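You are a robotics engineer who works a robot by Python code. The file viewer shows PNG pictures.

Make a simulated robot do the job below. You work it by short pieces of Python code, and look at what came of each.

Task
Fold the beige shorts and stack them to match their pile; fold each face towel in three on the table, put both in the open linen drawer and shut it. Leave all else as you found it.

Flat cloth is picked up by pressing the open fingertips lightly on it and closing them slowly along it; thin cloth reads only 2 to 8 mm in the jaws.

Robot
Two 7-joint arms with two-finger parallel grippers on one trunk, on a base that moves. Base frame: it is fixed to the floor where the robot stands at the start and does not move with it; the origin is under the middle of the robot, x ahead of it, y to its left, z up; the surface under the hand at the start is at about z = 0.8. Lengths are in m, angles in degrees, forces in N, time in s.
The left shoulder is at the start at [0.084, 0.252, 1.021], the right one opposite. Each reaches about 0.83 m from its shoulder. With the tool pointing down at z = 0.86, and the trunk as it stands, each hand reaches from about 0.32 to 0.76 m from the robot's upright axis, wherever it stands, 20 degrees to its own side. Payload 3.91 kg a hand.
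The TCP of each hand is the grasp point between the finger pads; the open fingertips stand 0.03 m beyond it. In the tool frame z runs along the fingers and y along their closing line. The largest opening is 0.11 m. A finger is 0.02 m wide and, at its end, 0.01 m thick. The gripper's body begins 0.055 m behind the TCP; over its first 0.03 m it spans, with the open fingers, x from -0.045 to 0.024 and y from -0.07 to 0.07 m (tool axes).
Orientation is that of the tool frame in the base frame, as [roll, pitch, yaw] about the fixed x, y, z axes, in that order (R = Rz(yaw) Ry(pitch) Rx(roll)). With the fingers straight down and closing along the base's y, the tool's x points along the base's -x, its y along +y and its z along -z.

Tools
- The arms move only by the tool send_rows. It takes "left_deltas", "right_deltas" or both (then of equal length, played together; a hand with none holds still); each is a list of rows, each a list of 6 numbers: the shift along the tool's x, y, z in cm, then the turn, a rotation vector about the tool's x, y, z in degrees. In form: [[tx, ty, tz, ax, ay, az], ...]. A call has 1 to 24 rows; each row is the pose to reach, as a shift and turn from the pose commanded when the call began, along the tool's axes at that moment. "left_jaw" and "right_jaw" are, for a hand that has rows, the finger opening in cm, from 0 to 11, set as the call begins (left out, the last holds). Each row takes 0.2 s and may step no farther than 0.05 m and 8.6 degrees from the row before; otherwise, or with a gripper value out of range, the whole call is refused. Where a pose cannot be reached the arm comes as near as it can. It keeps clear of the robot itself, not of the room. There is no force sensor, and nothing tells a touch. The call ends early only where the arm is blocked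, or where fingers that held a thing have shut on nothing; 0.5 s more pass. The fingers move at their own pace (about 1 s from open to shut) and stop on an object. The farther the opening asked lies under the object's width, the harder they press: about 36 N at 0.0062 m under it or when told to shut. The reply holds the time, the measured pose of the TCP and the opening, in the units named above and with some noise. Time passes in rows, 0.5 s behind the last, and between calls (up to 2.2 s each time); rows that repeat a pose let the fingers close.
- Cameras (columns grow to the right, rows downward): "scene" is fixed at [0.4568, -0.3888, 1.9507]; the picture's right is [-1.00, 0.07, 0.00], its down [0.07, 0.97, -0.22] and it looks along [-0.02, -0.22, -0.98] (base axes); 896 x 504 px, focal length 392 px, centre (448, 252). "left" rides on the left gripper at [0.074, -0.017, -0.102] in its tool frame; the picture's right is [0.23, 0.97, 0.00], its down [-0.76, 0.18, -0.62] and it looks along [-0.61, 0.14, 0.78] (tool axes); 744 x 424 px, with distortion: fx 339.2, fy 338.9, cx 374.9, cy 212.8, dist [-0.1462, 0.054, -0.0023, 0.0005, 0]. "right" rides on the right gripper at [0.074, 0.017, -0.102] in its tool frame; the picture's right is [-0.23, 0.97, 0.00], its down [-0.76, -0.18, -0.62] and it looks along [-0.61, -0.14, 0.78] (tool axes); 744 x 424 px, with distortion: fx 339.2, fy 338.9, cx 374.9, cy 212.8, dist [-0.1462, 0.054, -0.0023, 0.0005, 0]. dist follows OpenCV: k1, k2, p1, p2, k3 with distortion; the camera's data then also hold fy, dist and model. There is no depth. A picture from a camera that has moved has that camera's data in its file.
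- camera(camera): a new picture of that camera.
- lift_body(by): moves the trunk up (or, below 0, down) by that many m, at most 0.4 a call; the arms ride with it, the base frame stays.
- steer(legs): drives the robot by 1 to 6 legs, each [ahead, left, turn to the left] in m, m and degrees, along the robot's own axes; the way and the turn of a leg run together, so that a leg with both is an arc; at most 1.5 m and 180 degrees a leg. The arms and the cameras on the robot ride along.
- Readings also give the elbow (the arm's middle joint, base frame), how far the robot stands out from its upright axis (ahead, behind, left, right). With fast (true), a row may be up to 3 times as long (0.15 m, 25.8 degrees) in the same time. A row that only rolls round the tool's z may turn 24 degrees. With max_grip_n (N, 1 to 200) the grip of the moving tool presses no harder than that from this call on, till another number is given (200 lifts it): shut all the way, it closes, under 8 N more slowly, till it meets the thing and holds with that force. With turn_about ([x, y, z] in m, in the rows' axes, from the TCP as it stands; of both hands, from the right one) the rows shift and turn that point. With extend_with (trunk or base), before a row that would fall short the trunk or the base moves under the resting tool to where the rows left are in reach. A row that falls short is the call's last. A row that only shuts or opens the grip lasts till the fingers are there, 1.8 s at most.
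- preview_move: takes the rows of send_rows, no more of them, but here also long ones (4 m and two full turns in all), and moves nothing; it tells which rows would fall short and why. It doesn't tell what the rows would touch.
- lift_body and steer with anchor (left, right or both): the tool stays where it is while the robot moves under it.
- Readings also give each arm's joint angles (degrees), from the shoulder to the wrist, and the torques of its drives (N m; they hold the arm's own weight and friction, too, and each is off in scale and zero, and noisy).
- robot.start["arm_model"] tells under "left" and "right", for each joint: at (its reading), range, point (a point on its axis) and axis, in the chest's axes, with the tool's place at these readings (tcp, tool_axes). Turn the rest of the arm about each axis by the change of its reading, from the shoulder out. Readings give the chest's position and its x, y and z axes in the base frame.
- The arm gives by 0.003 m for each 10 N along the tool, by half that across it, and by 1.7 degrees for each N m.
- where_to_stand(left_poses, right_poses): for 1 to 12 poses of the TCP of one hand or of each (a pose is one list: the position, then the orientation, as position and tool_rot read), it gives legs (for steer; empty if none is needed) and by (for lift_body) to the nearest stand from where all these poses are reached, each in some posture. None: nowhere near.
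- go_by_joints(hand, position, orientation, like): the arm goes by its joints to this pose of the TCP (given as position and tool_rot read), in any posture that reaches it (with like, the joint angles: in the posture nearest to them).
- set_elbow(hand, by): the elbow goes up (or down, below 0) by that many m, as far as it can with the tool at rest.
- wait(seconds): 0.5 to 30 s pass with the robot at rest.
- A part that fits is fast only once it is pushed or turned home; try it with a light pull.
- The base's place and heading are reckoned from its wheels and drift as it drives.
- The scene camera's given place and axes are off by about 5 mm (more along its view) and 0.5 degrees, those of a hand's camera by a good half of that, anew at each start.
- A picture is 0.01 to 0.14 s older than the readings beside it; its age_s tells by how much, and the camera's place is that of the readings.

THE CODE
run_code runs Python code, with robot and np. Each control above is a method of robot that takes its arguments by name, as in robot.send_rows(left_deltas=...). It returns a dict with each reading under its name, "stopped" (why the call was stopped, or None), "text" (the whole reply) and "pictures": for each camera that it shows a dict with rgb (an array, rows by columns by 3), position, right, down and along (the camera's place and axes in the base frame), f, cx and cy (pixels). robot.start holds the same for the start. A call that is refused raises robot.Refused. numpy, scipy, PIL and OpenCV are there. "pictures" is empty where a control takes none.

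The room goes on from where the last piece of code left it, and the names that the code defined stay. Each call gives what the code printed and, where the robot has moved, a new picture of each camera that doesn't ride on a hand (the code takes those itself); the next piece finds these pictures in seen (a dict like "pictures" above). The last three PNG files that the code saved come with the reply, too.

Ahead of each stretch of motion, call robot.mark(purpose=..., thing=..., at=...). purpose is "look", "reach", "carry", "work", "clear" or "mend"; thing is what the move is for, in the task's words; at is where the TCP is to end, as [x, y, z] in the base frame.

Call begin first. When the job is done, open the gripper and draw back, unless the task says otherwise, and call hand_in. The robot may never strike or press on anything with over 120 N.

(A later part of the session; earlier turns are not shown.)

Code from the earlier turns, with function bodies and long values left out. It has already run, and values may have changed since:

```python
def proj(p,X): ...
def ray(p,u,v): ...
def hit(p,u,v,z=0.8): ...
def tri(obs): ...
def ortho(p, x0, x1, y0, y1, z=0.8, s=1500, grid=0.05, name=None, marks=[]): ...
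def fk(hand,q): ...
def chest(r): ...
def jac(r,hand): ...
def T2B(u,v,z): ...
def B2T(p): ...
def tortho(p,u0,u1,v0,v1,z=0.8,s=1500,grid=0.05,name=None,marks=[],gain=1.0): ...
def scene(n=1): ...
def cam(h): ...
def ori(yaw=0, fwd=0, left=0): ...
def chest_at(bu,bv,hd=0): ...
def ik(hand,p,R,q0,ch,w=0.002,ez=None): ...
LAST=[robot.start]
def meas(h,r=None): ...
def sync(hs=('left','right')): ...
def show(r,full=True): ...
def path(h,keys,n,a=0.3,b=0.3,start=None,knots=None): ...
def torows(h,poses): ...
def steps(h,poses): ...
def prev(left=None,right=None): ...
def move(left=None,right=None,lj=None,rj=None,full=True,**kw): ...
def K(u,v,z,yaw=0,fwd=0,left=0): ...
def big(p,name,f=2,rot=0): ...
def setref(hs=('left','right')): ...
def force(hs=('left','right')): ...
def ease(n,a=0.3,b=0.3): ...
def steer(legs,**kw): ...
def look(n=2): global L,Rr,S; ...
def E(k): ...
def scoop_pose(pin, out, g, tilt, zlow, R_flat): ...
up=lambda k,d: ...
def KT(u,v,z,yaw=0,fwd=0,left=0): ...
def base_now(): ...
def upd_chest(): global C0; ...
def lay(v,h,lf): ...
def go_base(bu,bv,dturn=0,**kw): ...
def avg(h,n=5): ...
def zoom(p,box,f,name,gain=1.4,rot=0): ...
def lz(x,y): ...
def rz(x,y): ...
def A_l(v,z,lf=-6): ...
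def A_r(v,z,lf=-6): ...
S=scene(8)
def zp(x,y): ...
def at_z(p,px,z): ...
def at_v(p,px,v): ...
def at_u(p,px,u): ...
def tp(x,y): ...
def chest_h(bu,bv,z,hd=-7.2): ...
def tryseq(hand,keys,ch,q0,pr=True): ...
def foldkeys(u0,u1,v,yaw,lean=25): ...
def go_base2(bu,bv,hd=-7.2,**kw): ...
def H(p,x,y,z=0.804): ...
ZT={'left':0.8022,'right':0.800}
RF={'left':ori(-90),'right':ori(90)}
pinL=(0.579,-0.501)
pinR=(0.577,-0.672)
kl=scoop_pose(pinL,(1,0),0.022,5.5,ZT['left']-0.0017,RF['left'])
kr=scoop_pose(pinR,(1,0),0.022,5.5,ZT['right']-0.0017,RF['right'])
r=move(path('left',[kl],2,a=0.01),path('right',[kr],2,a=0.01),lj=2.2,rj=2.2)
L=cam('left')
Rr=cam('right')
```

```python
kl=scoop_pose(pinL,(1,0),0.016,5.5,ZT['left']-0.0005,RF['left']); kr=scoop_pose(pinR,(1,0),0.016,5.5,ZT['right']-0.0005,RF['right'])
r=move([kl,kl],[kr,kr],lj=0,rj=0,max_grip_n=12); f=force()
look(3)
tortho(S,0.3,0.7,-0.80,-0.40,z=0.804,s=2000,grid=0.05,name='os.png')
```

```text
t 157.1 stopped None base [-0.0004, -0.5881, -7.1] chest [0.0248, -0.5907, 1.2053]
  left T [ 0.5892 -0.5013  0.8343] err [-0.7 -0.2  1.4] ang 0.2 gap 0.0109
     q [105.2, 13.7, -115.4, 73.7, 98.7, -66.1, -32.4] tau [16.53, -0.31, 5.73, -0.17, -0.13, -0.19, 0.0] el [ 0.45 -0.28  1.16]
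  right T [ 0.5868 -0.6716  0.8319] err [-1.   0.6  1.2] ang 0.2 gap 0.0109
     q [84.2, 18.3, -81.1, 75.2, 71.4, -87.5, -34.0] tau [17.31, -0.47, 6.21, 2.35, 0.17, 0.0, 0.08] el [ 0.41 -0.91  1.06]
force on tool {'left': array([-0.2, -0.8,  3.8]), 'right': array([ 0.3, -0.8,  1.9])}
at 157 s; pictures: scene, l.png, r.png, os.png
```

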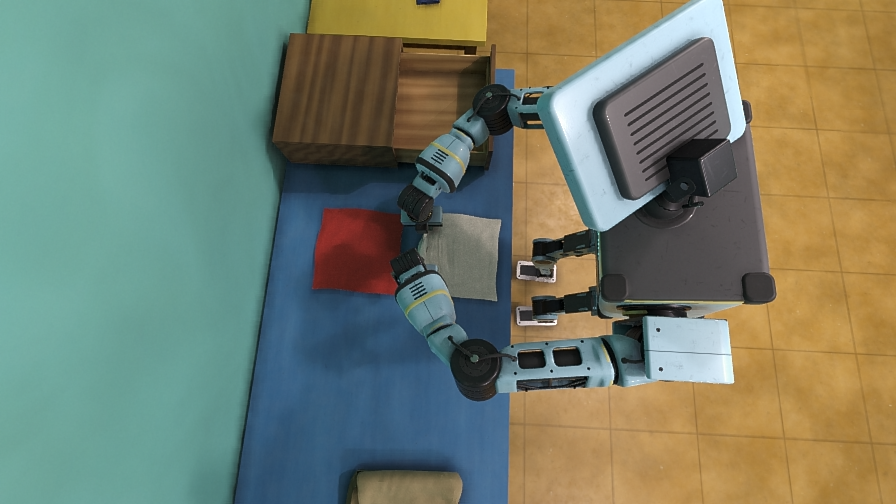

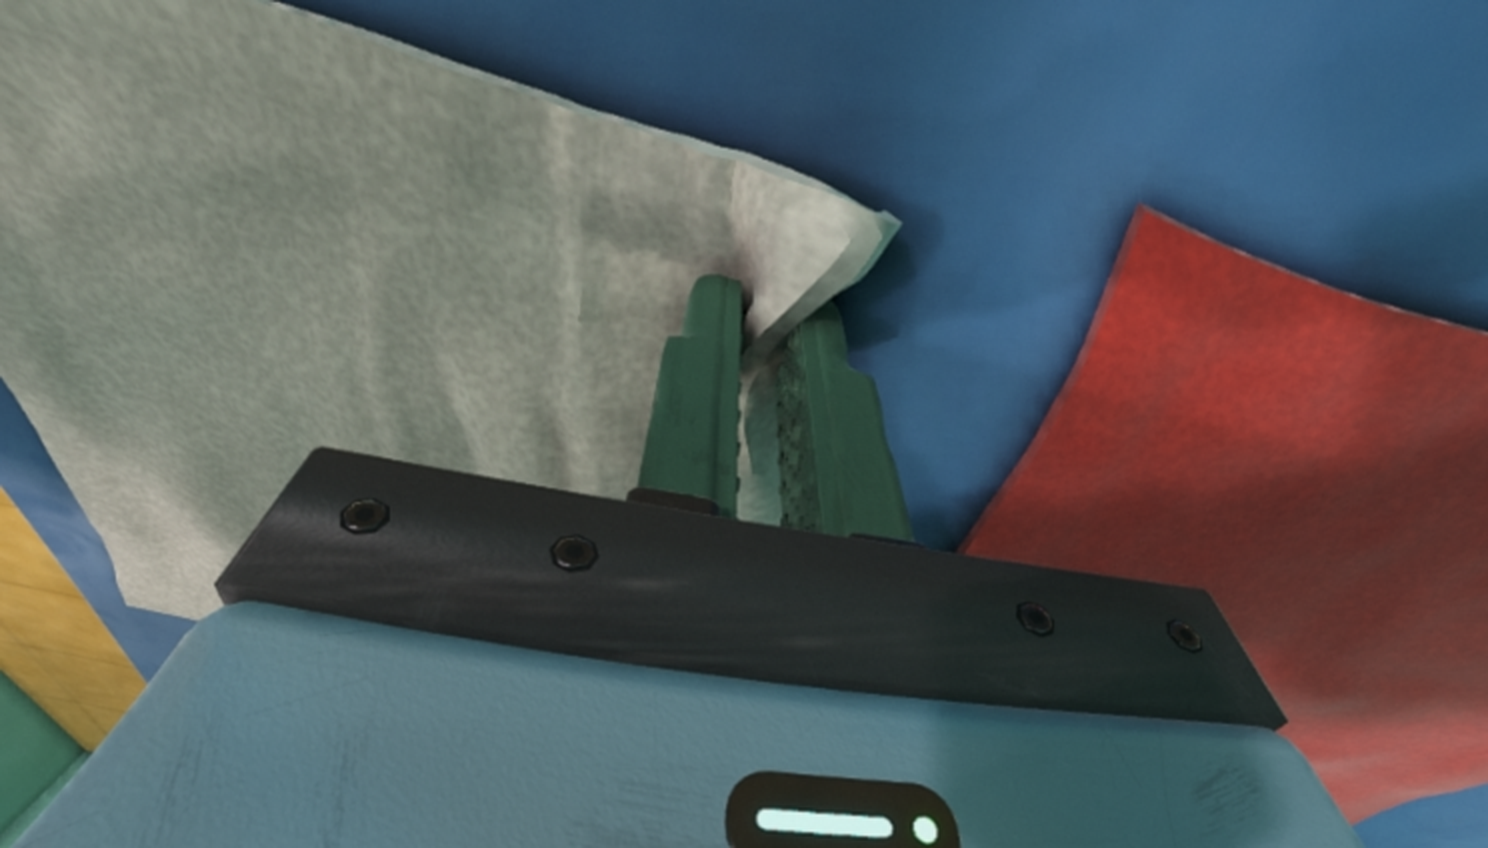

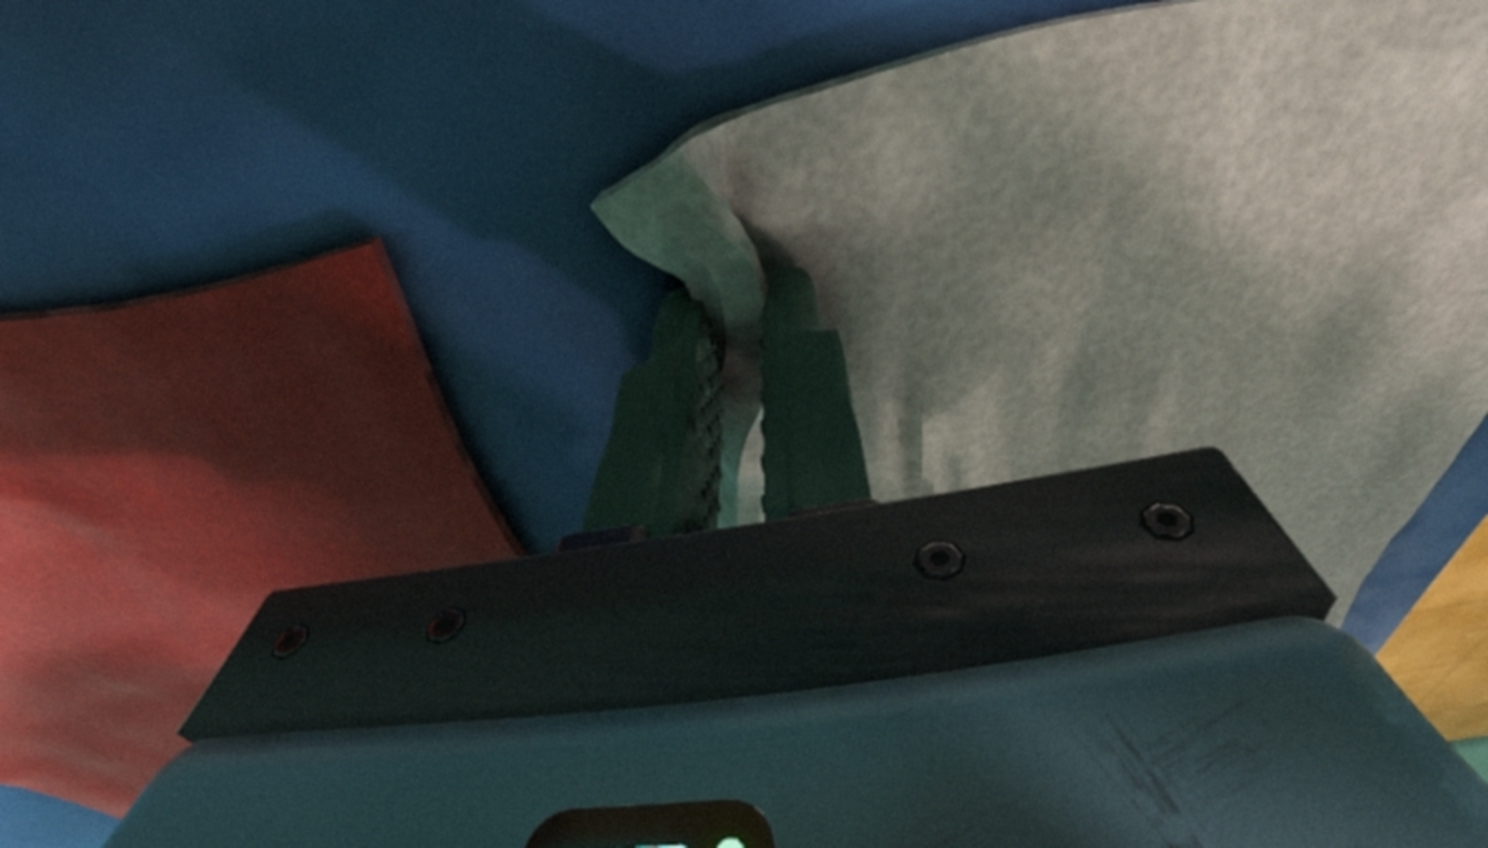

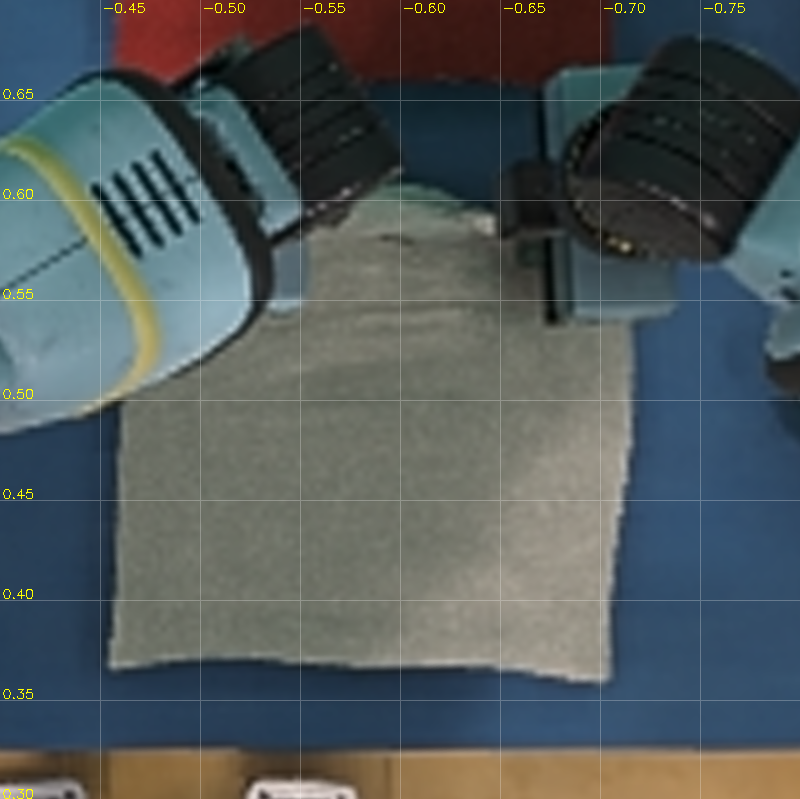

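```python
def arc(v,yaw,dz,du=0):
    return [KT(0.571+du,v,0.832+dz,yaw,2),KT(0.537+du,v,0.870+dz,yaw,14),KT(0.509+du,v,0.866+dz,yaw,25),KT(0.494+du,v,0.842+dz,yaw,33)]
pl=path('left',arc(-0.501,-90,0.001,0.001),14); pr=path('right',arc(-0.672,90,-0.001,-0.002),14)
if prev(pl,pr): r=move(pl,pr)
look(3)
tortho(S,0.3,0.7,-0.80,-0.40,z=0.804,s=2000,grid=0.05,name='os.png')
```

```text
left max step [0.019 4.296]
right max step [0.02  4.304]
every row is in reach
t 160.4 stopped None base [-0.0003, -0.5881, -7.1] chest [0.0257, -0.5909, 1.2049]
  left T [ 0.4784 -0.5008  0.8679] err [-0.2  0.2 -0.3] ang 0.1 gap 0.0048
     q [112.9, 17.6, -127.9, 124.4, 37.7, -74.3, 34.7] tau [14.42, -0.75, 6.06, 2.02, -0.39, -0.57, -0.02] el [ 0.44 -0.25  1.2 ]
  right T [ 0.4759 -0.6719  0.8658] err [ 0.2  0.1 -0.4] ang 0.1 gap 0.0048
     q [80.0, 31.1, -94.7, 125.6, 24.6, -92.3, 5.7] tau [12.55, 0.68, 6.39, 3.97, -0.52, -0.22, 0.1] el [ 0.38 -0.98  1.05]
at 160 s; pictures: scene, l.png, r.png, os.png
```

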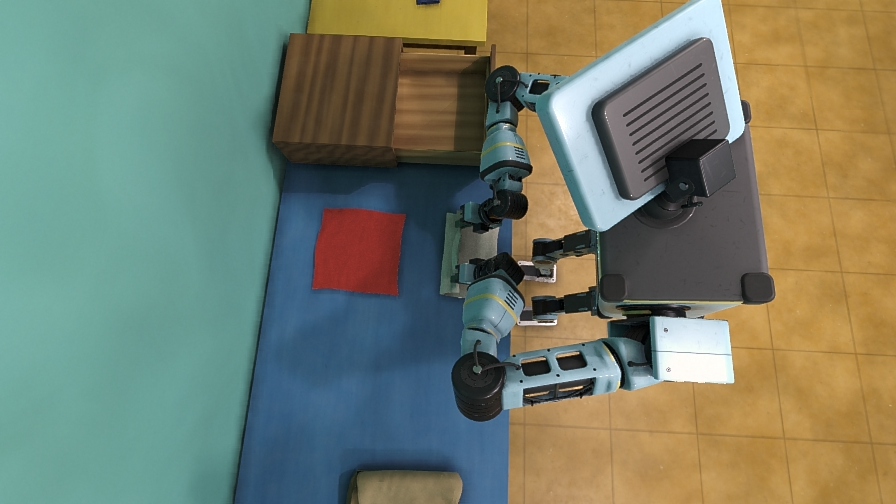

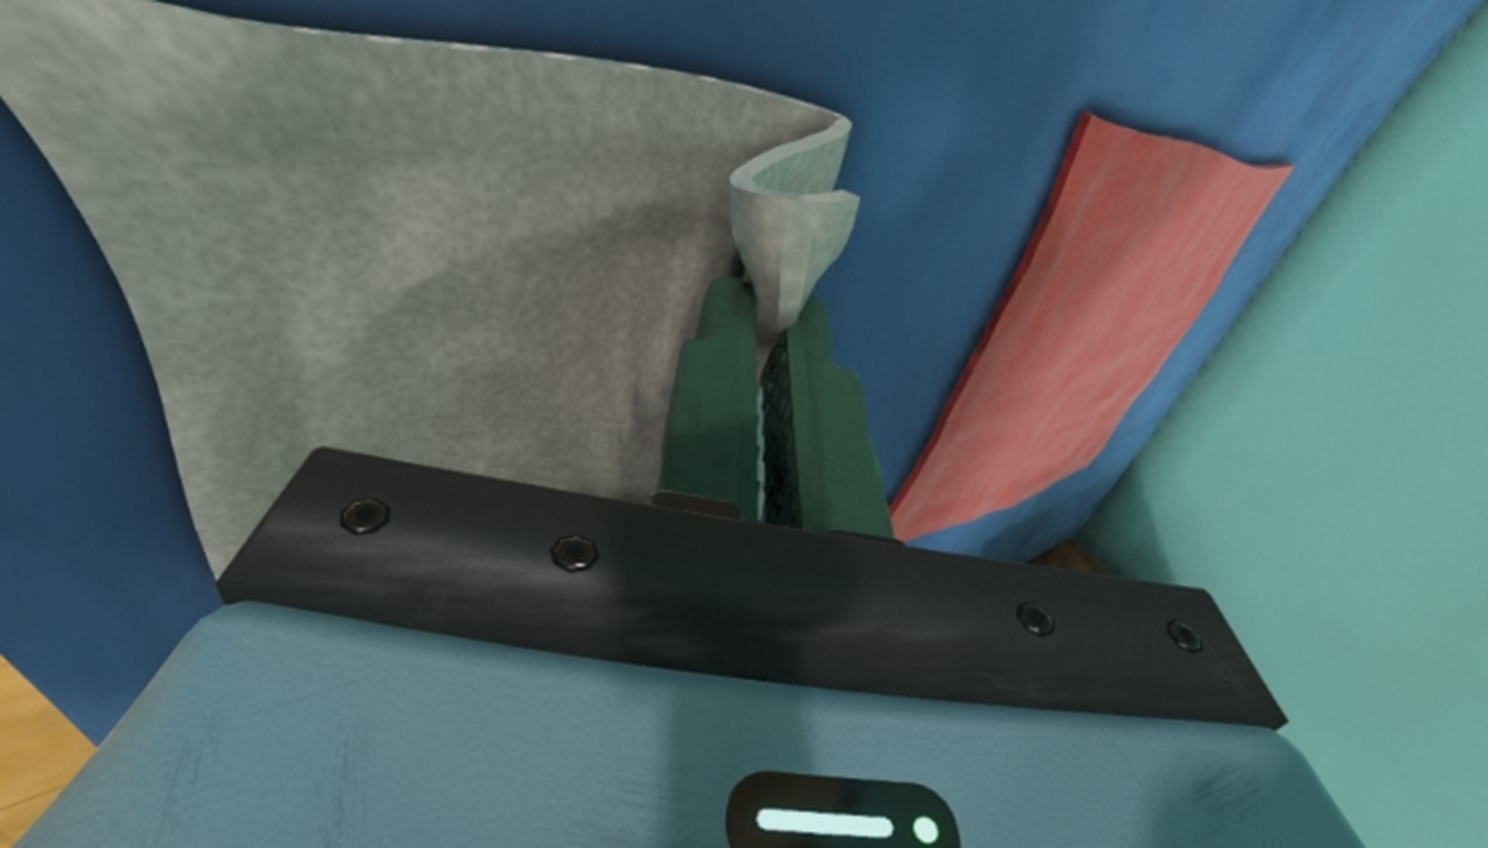

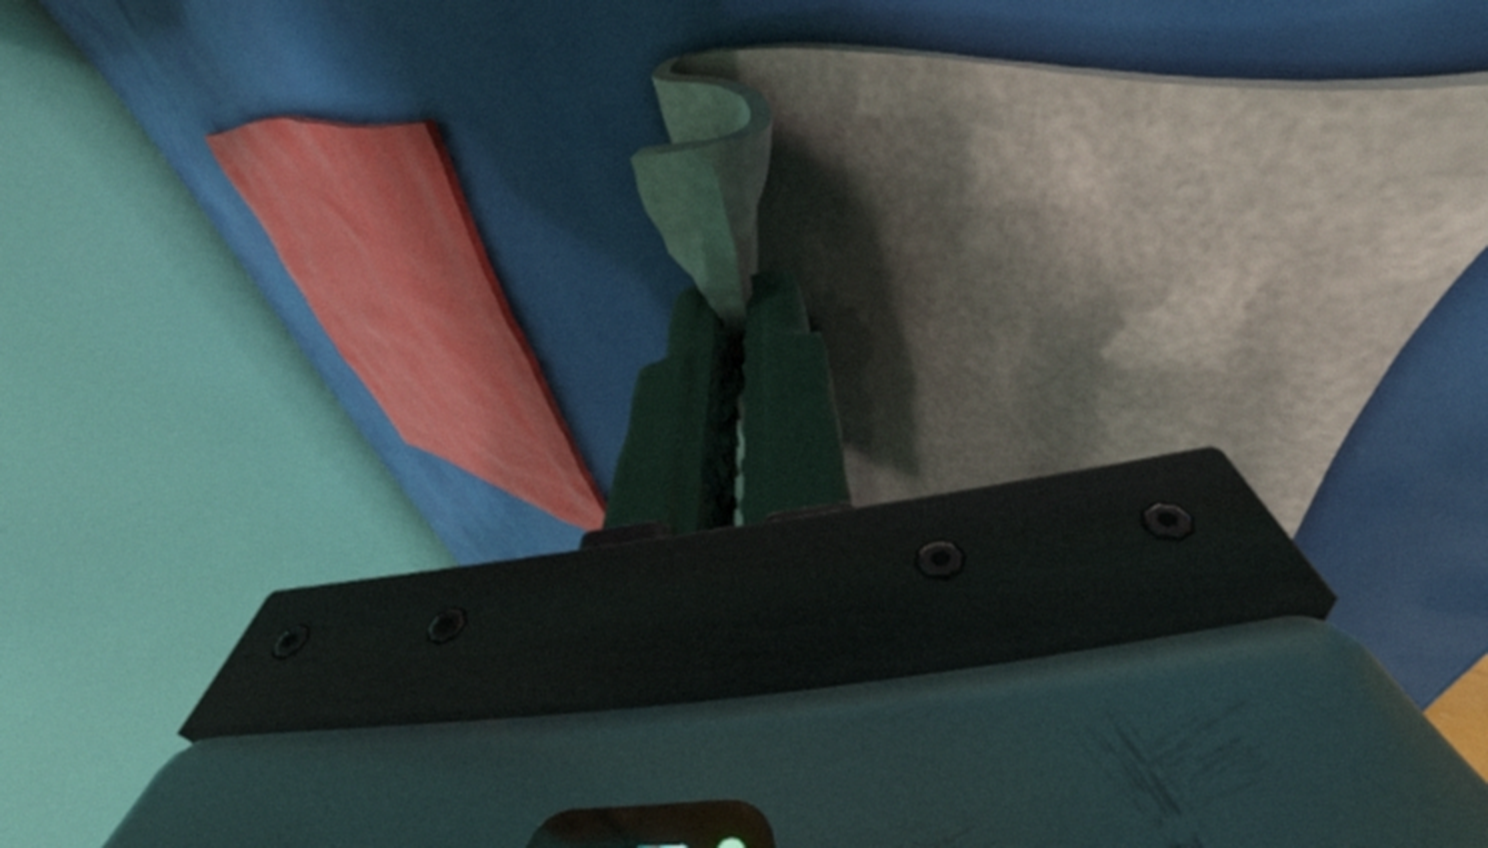

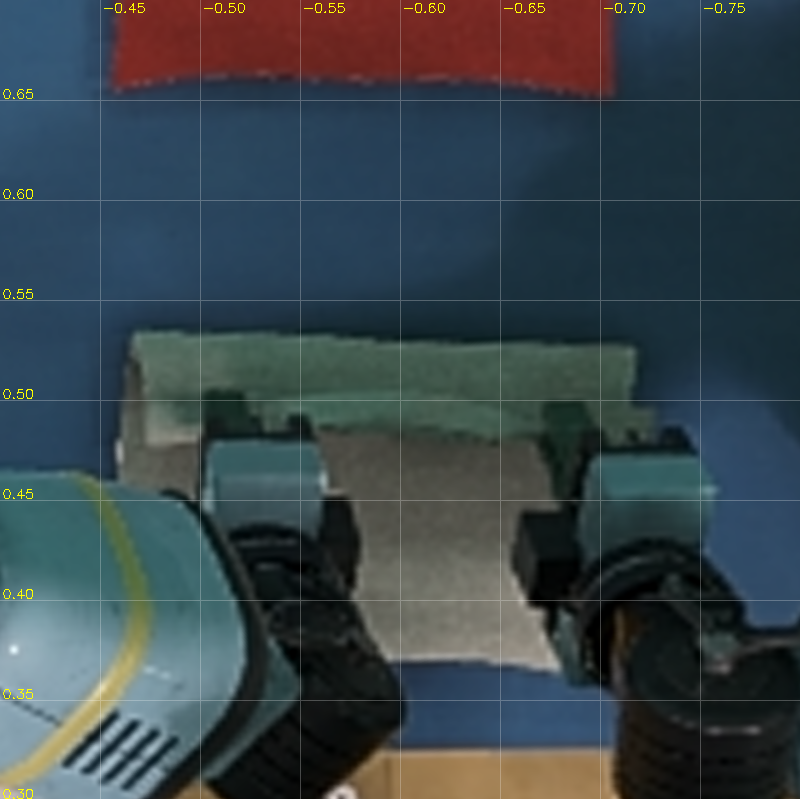

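```python
def armpts(h,r=None):
    r=r or LAST[0]; c,C=chest(r); pp,RR,pts,_=fk(h,np.array(r[h+'_joint angles']))
    return np.array([B2T(c+C@p) for p in pts])
print(armpts('right').round(3))
zoom(S,(430,50,560,260),6,'zd.png',gain=1.3)
```

```text
[[ 0.119 -0.765  1.198]
 [ 0.119 -0.835  1.198]
 [ 0.194 -0.886  1.156]
 [ 0.379 -0.98   1.047]
 [ 0.394 -0.88   1.029]
 [ 0.372 -0.673  1.025]
 [ 0.402 -0.672  0.979]]
at 160 s; pictures: zd.png
```

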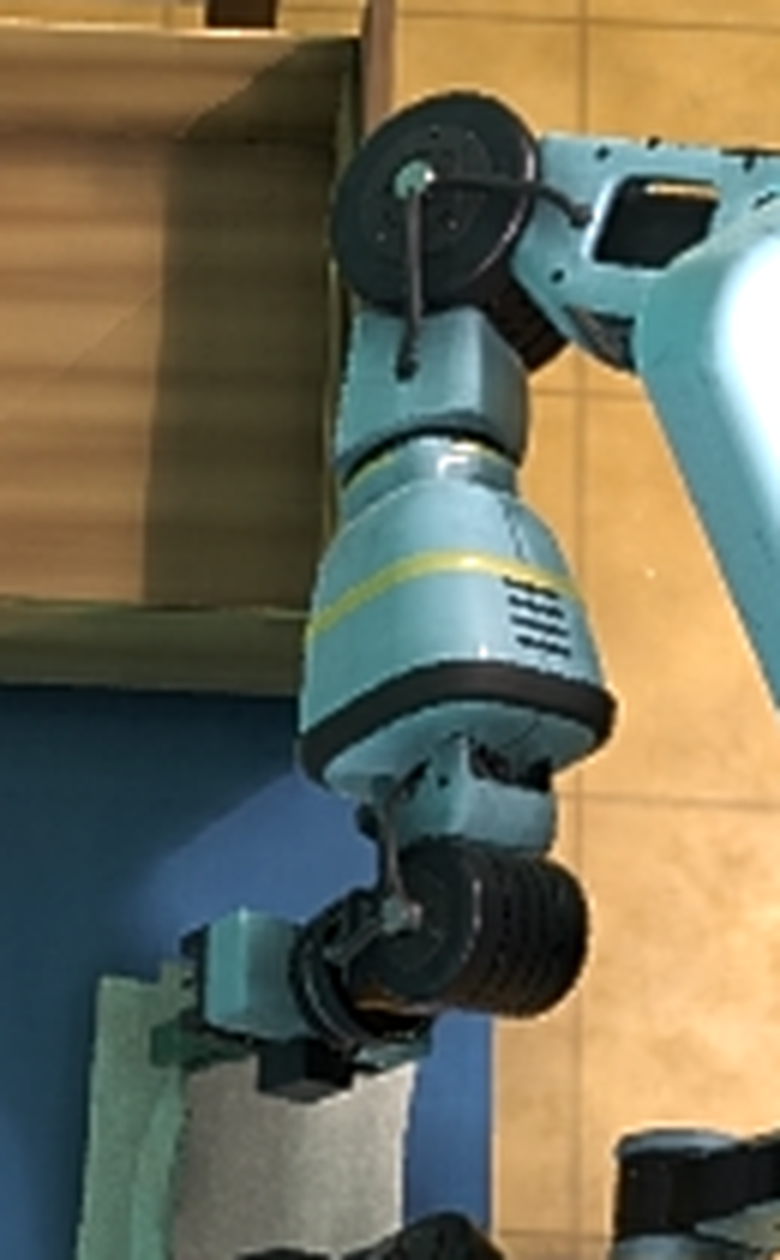

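```python
r=robot.set_elbow(hand='right',by=0.09); show(r); print(armpts('right').round(3))
pl=path('left',[KT(0.490,-0.501,0.822,-90,36)],4); pr=path('right',[KT(0.486,-0.672,0.820,90,36)],4)
if prev(pl,pr): r=move(pl,pr)
look(3)
tortho(S,0.3,0.7,-0.80,-0.40,z=0.81,s=2000,grid=0.05,name='os.png')
```

```text
t 161.6 stopped None base [-0.0003, -0.5881, -7.1] chest [0.0249, -0.5904, 1.2065]
  left T [ 0.4786 -0.5011  0.8673] err [-0.1 -0.1 -0.9] ang 0.1 gap 0.0048
     q [112.4, 17.4, -128.0, 124.0, 37.6, -74.1, 34.6] tau [15.48, -0.13, 6.04, 1.78, -0.38, -0.69, -0.05] el [ 0.44 -0.25  1.2 ]
  right T [ 0.476  -0.6714  0.8659] err [ 0.4  0.5 -0.3] ang 0.3 gap 0.0048
     q [99.6, 26.1, -115.2, 125.1, 32.8, -82.9, 22.6] tau [13.65, 1.77, 6.74, 2.61, -0.29, -0.52, 0.07] el [ 0.42 -0.96  1.13]
[[ 0.118 -0.765  1.2  ]
 [ 0.118 -0.835  1.2  ]
 [ 0.207 -0.878  1.184]
 [ 0.423 -0.956  1.134]
 [ 0.425 -0.862  1.091]
 [ 0.373 -0.671  1.026]
 [ 0.402 -0.671  0.98 ]]
left max step [0.008 1.054]
right max step [0.008 1.054]
every row is in reach
t 162.9 stopped None base [-0.0003, -0.5881, -7.1] chest [0.0256, -0.591, 1.2055]
  left T [ 0.4724 -0.5015  0.8464] err [-0.  -0.4  0.1] ang 0.1 gap 0.0048
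     q [106.6, 17.8, -127.5, 123.4, 30.4, -78.9, 35.3] tau [13.08, -1.45, 5.73, 1.57, -0.35, -0.54, 0.01] el [ 0.44 -0.25  1.16]
  right T [ 0.4687 -0.6718  0.8442] err [ 0.4  0.2 -0.1] ang 0.4 gap 0.0048
     q [97.2, 24.8, -118.6, 124.5, 26.0, -84.1, 26.3] tau [13.4, 0.5, 6.01, 2.58, -0.44, -0.34, 0.05] el [ 0.42 -0.95  1.12]
at 163 s; pictures: scene, l.png, r.png, os.png
```

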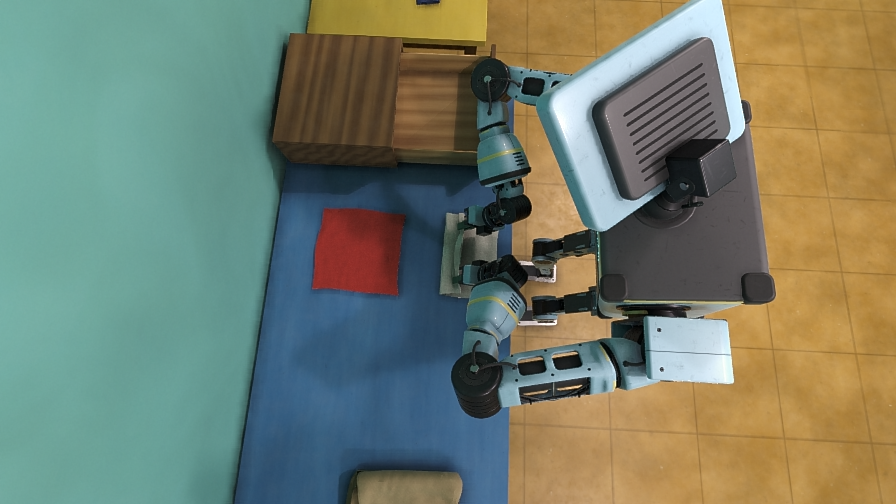

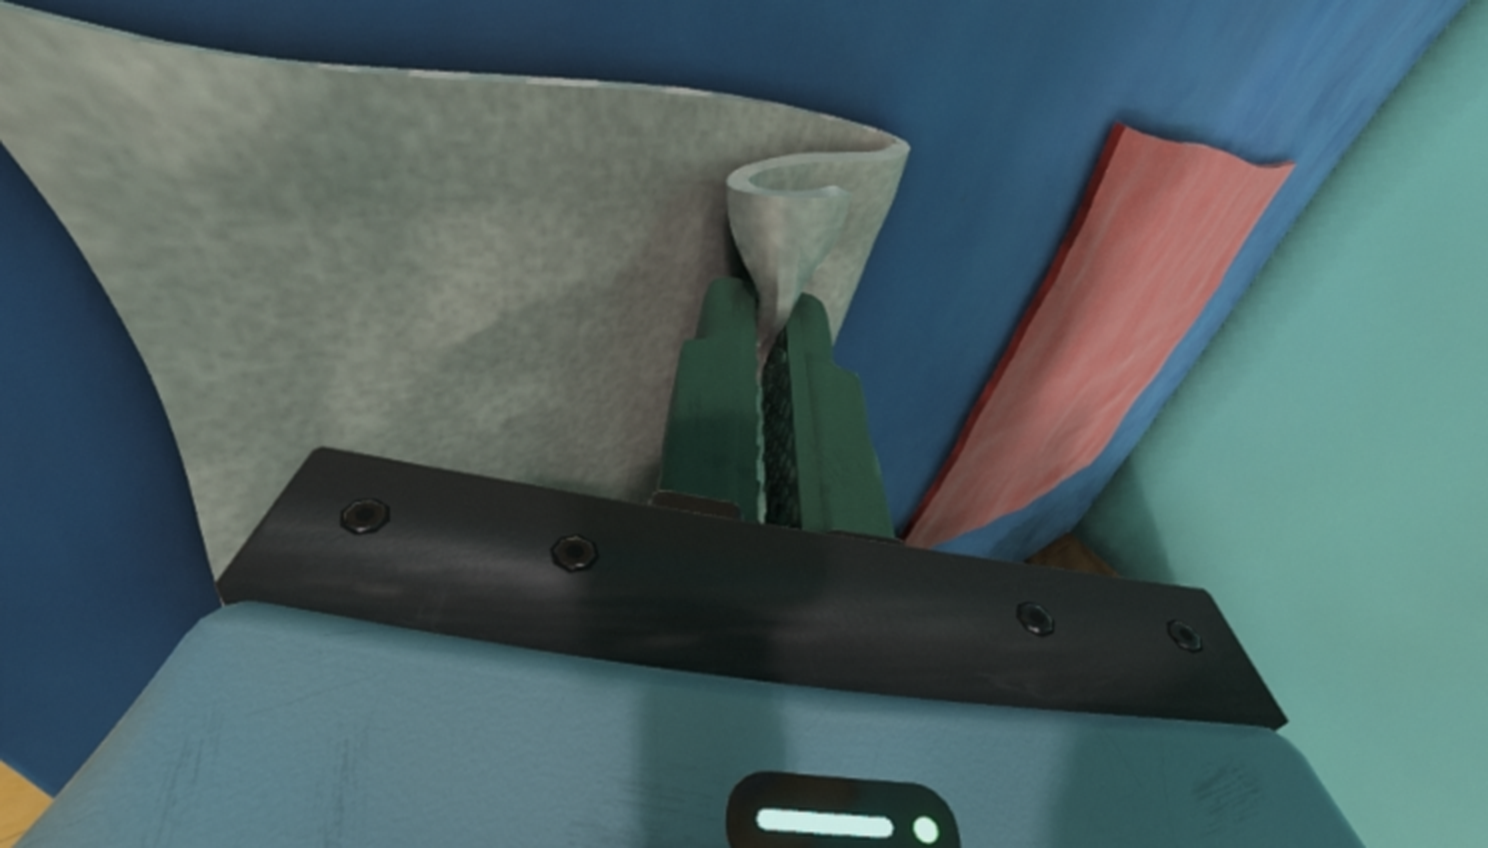

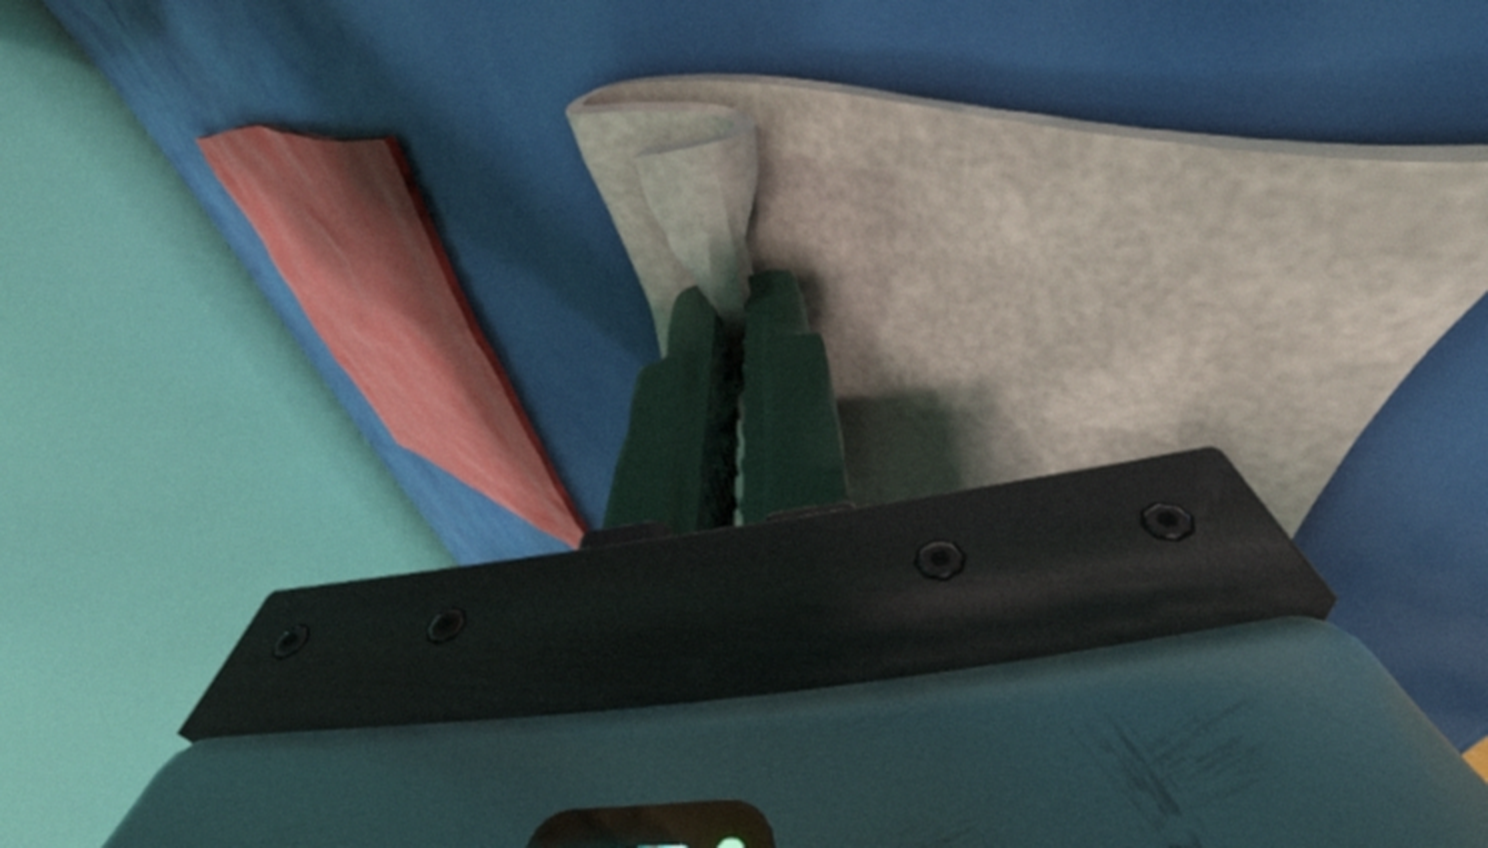

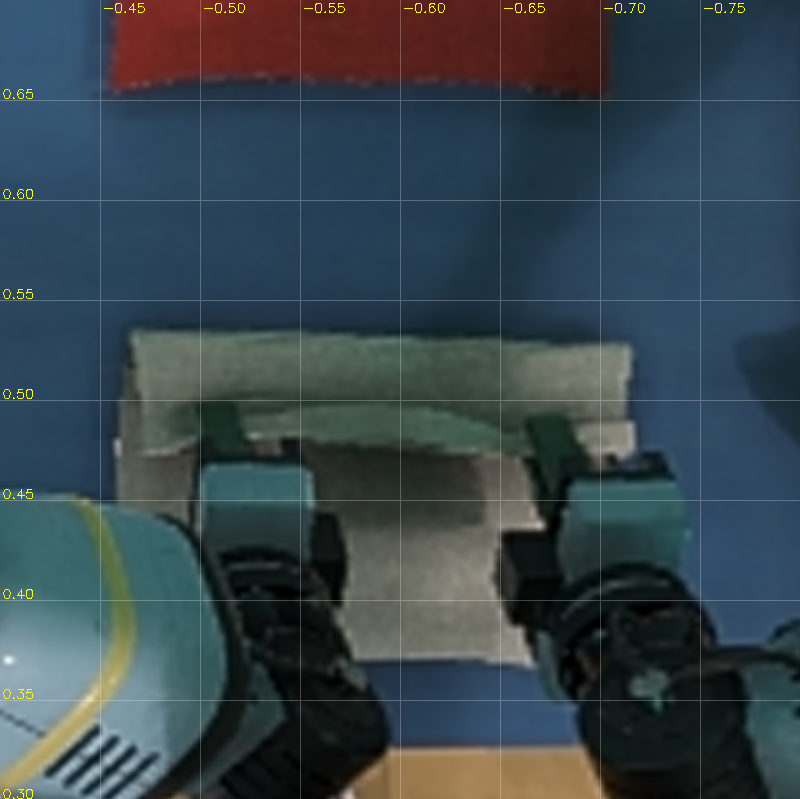

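```python
robot.mark(purpose='clear',thing='far third of the white face towel',at=list(KT(0.47,-0.501,0.825,-90,20)[0]))
pl=path('left',[KT(0.478,-0.501,0.824,-90,22)],4,a=0.2); pr=path('right',[KT(0.474,-0.672,0.822,90,22)],4,a=0.2)
if prev(pl,pr): r=move(pl,pr,lj=3.8,rj=3.8,max_grip_n=200)
look(3)
tortho(S,0.3,0.7,-0.80,-0.40,z=0.81,s=2000,grid=0.05,name='os.png')
```

```text
left max step [0.003 4.667]
right max step [0.003 4.667]
every row is in reach
t 164.1 stopped None base [-0.0003, -0.5881, -7.1] chest [0.0256, -0.5909, 1.2055]
  left T [ 0.4665 -0.5008  0.8516] err [-0.2  0.3 -0.2] ang 0.1 gap 0.0377
     q [109.6, 20.5, -123.4, 121.0, 48.4, -69.5, 24.4] tau [14.93, -0.74, 6.83, 2.14, -0.45, -0.32, 0.09] el [ 0.44 -0.24  1.18]
  right T [ 0.4624 -0.6717  0.8499] err [-0.3  0.3  0.1] ang 0.4 gap 0.0377
     q [99.6, 26.9, -113.4, 122.4, 44.5, -77.4, 17.4] tau [14.59, 1.22, 6.58, 2.51, -0.31, -0.3, 0.14] el [ 0.42 -0.96  1.13]
at 164 s; pictures: scene, l.png, r.png, os.png
```

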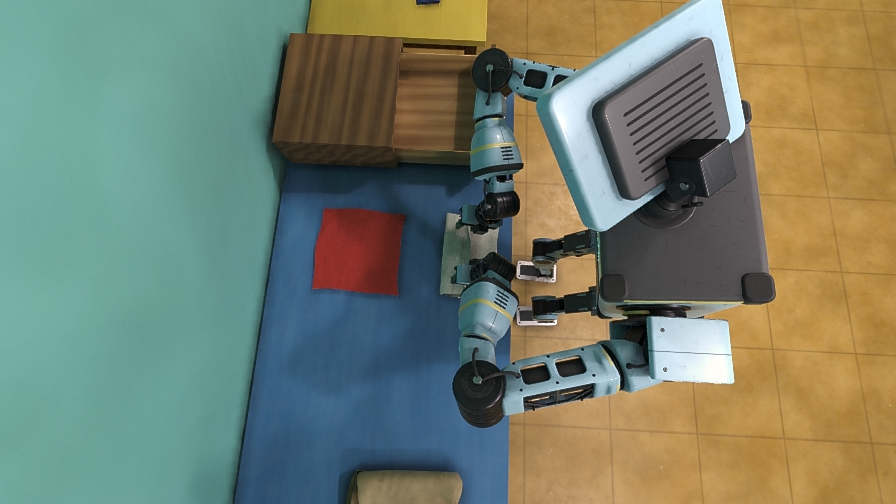

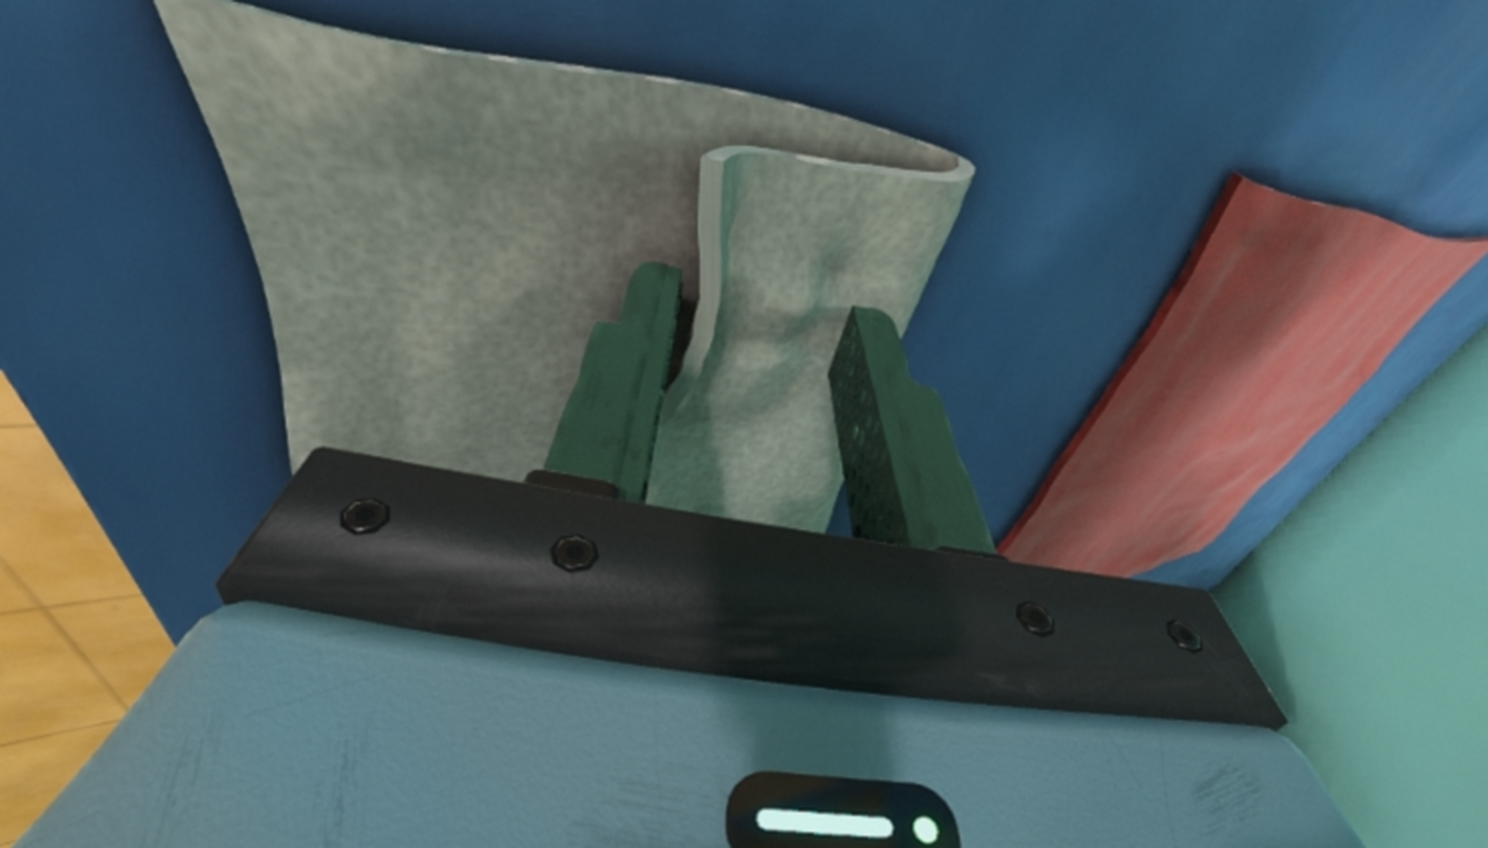

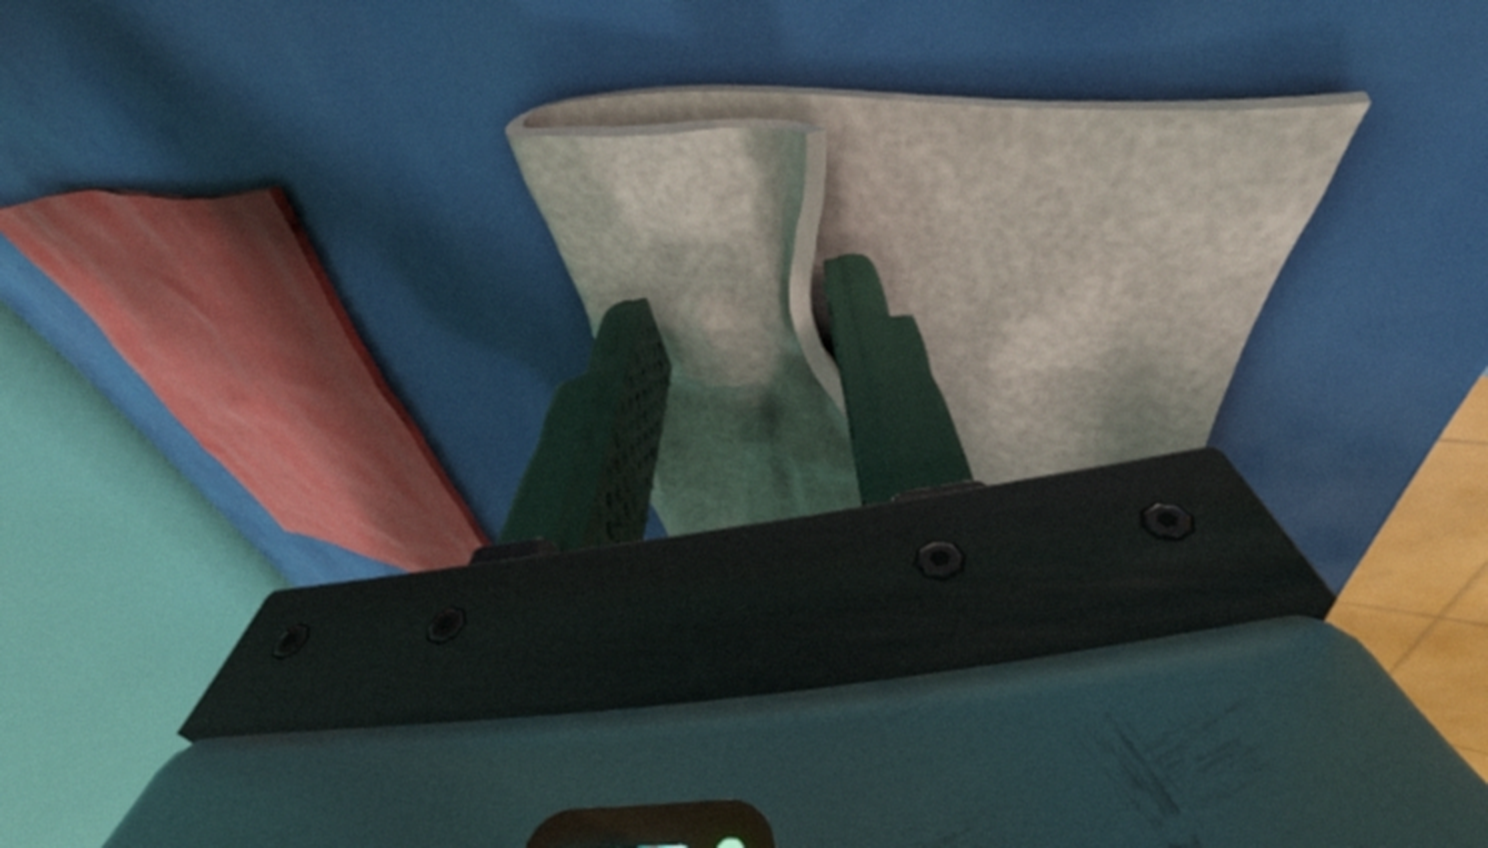

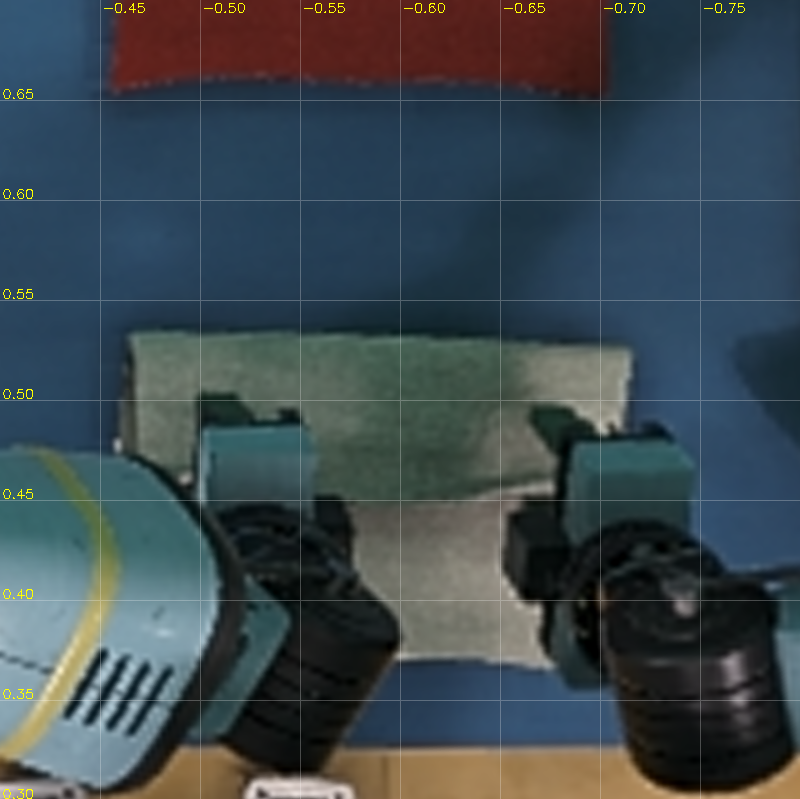

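```python
pinL=(0.403,-0.496); pinR=(0.399,-0.665)
kl=scoop_pose(pinL,(-1,0),0.038,4.0,ZT['left']+0.009,RF['left']); kr=scoop_pose(pinR,(-1,0),0.038,4.0,ZT['right']+0.009,RF['right'])
robot.mark(purpose='reach',thing='near hem of the white face towel',at=list(kl[0]))
pl=path('left',[KT(0.44,-0.50,0.827,-90,14),KT(0.40,-0.497,0.825,-90,6),kl],8); pr=path('right',[KT(0.436,-0.67,0.825,90,14),KT(0.396,-0.666,0.823,90,6),kr],8)
if prev(pl,pr): r=move(pl,pr); setref()
look(3)
tortho(S,0.3,0.7,-0.80,-0.40,z=0.81,s=2000,grid=0.05,name='os.png')
```

```text
left max step [0.015 3.428]
right max step [0.015 3.43 ]
every row is in reach
t 166.1 stopped None base [-0.0003, -0.5881, -7.1] chest [0.025, -0.5908, 1.2064]
  left T [ 0.3814 -0.4958  0.8424] err [-0.5  0.3 -0.5] ang 0.3 gap 0.0377
     q [107.3, 22.2, -122.3, 126.3, 62.7, -66.6, 21.3] tau [13.52, -1.6, 6.64, 2.51, -0.09, -0.31, 0.1] el [ 0.43 -0.23  1.17]
  right T [ 0.3775 -0.6642  0.8406] err [-0.3  0.8 -0.1] ang 0.2 gap 0.0377
     q [96.7, 25.8, -111.9, 126.1, 59.7, -77.1, 17.2] tau [13.68, 0.86, 6.35, 2.58, 0.03, 0.0, 0.07] el [ 0.42 -0.95  1.12]
at 166 s; pictures: scene, l.png, r.png, os.png
```

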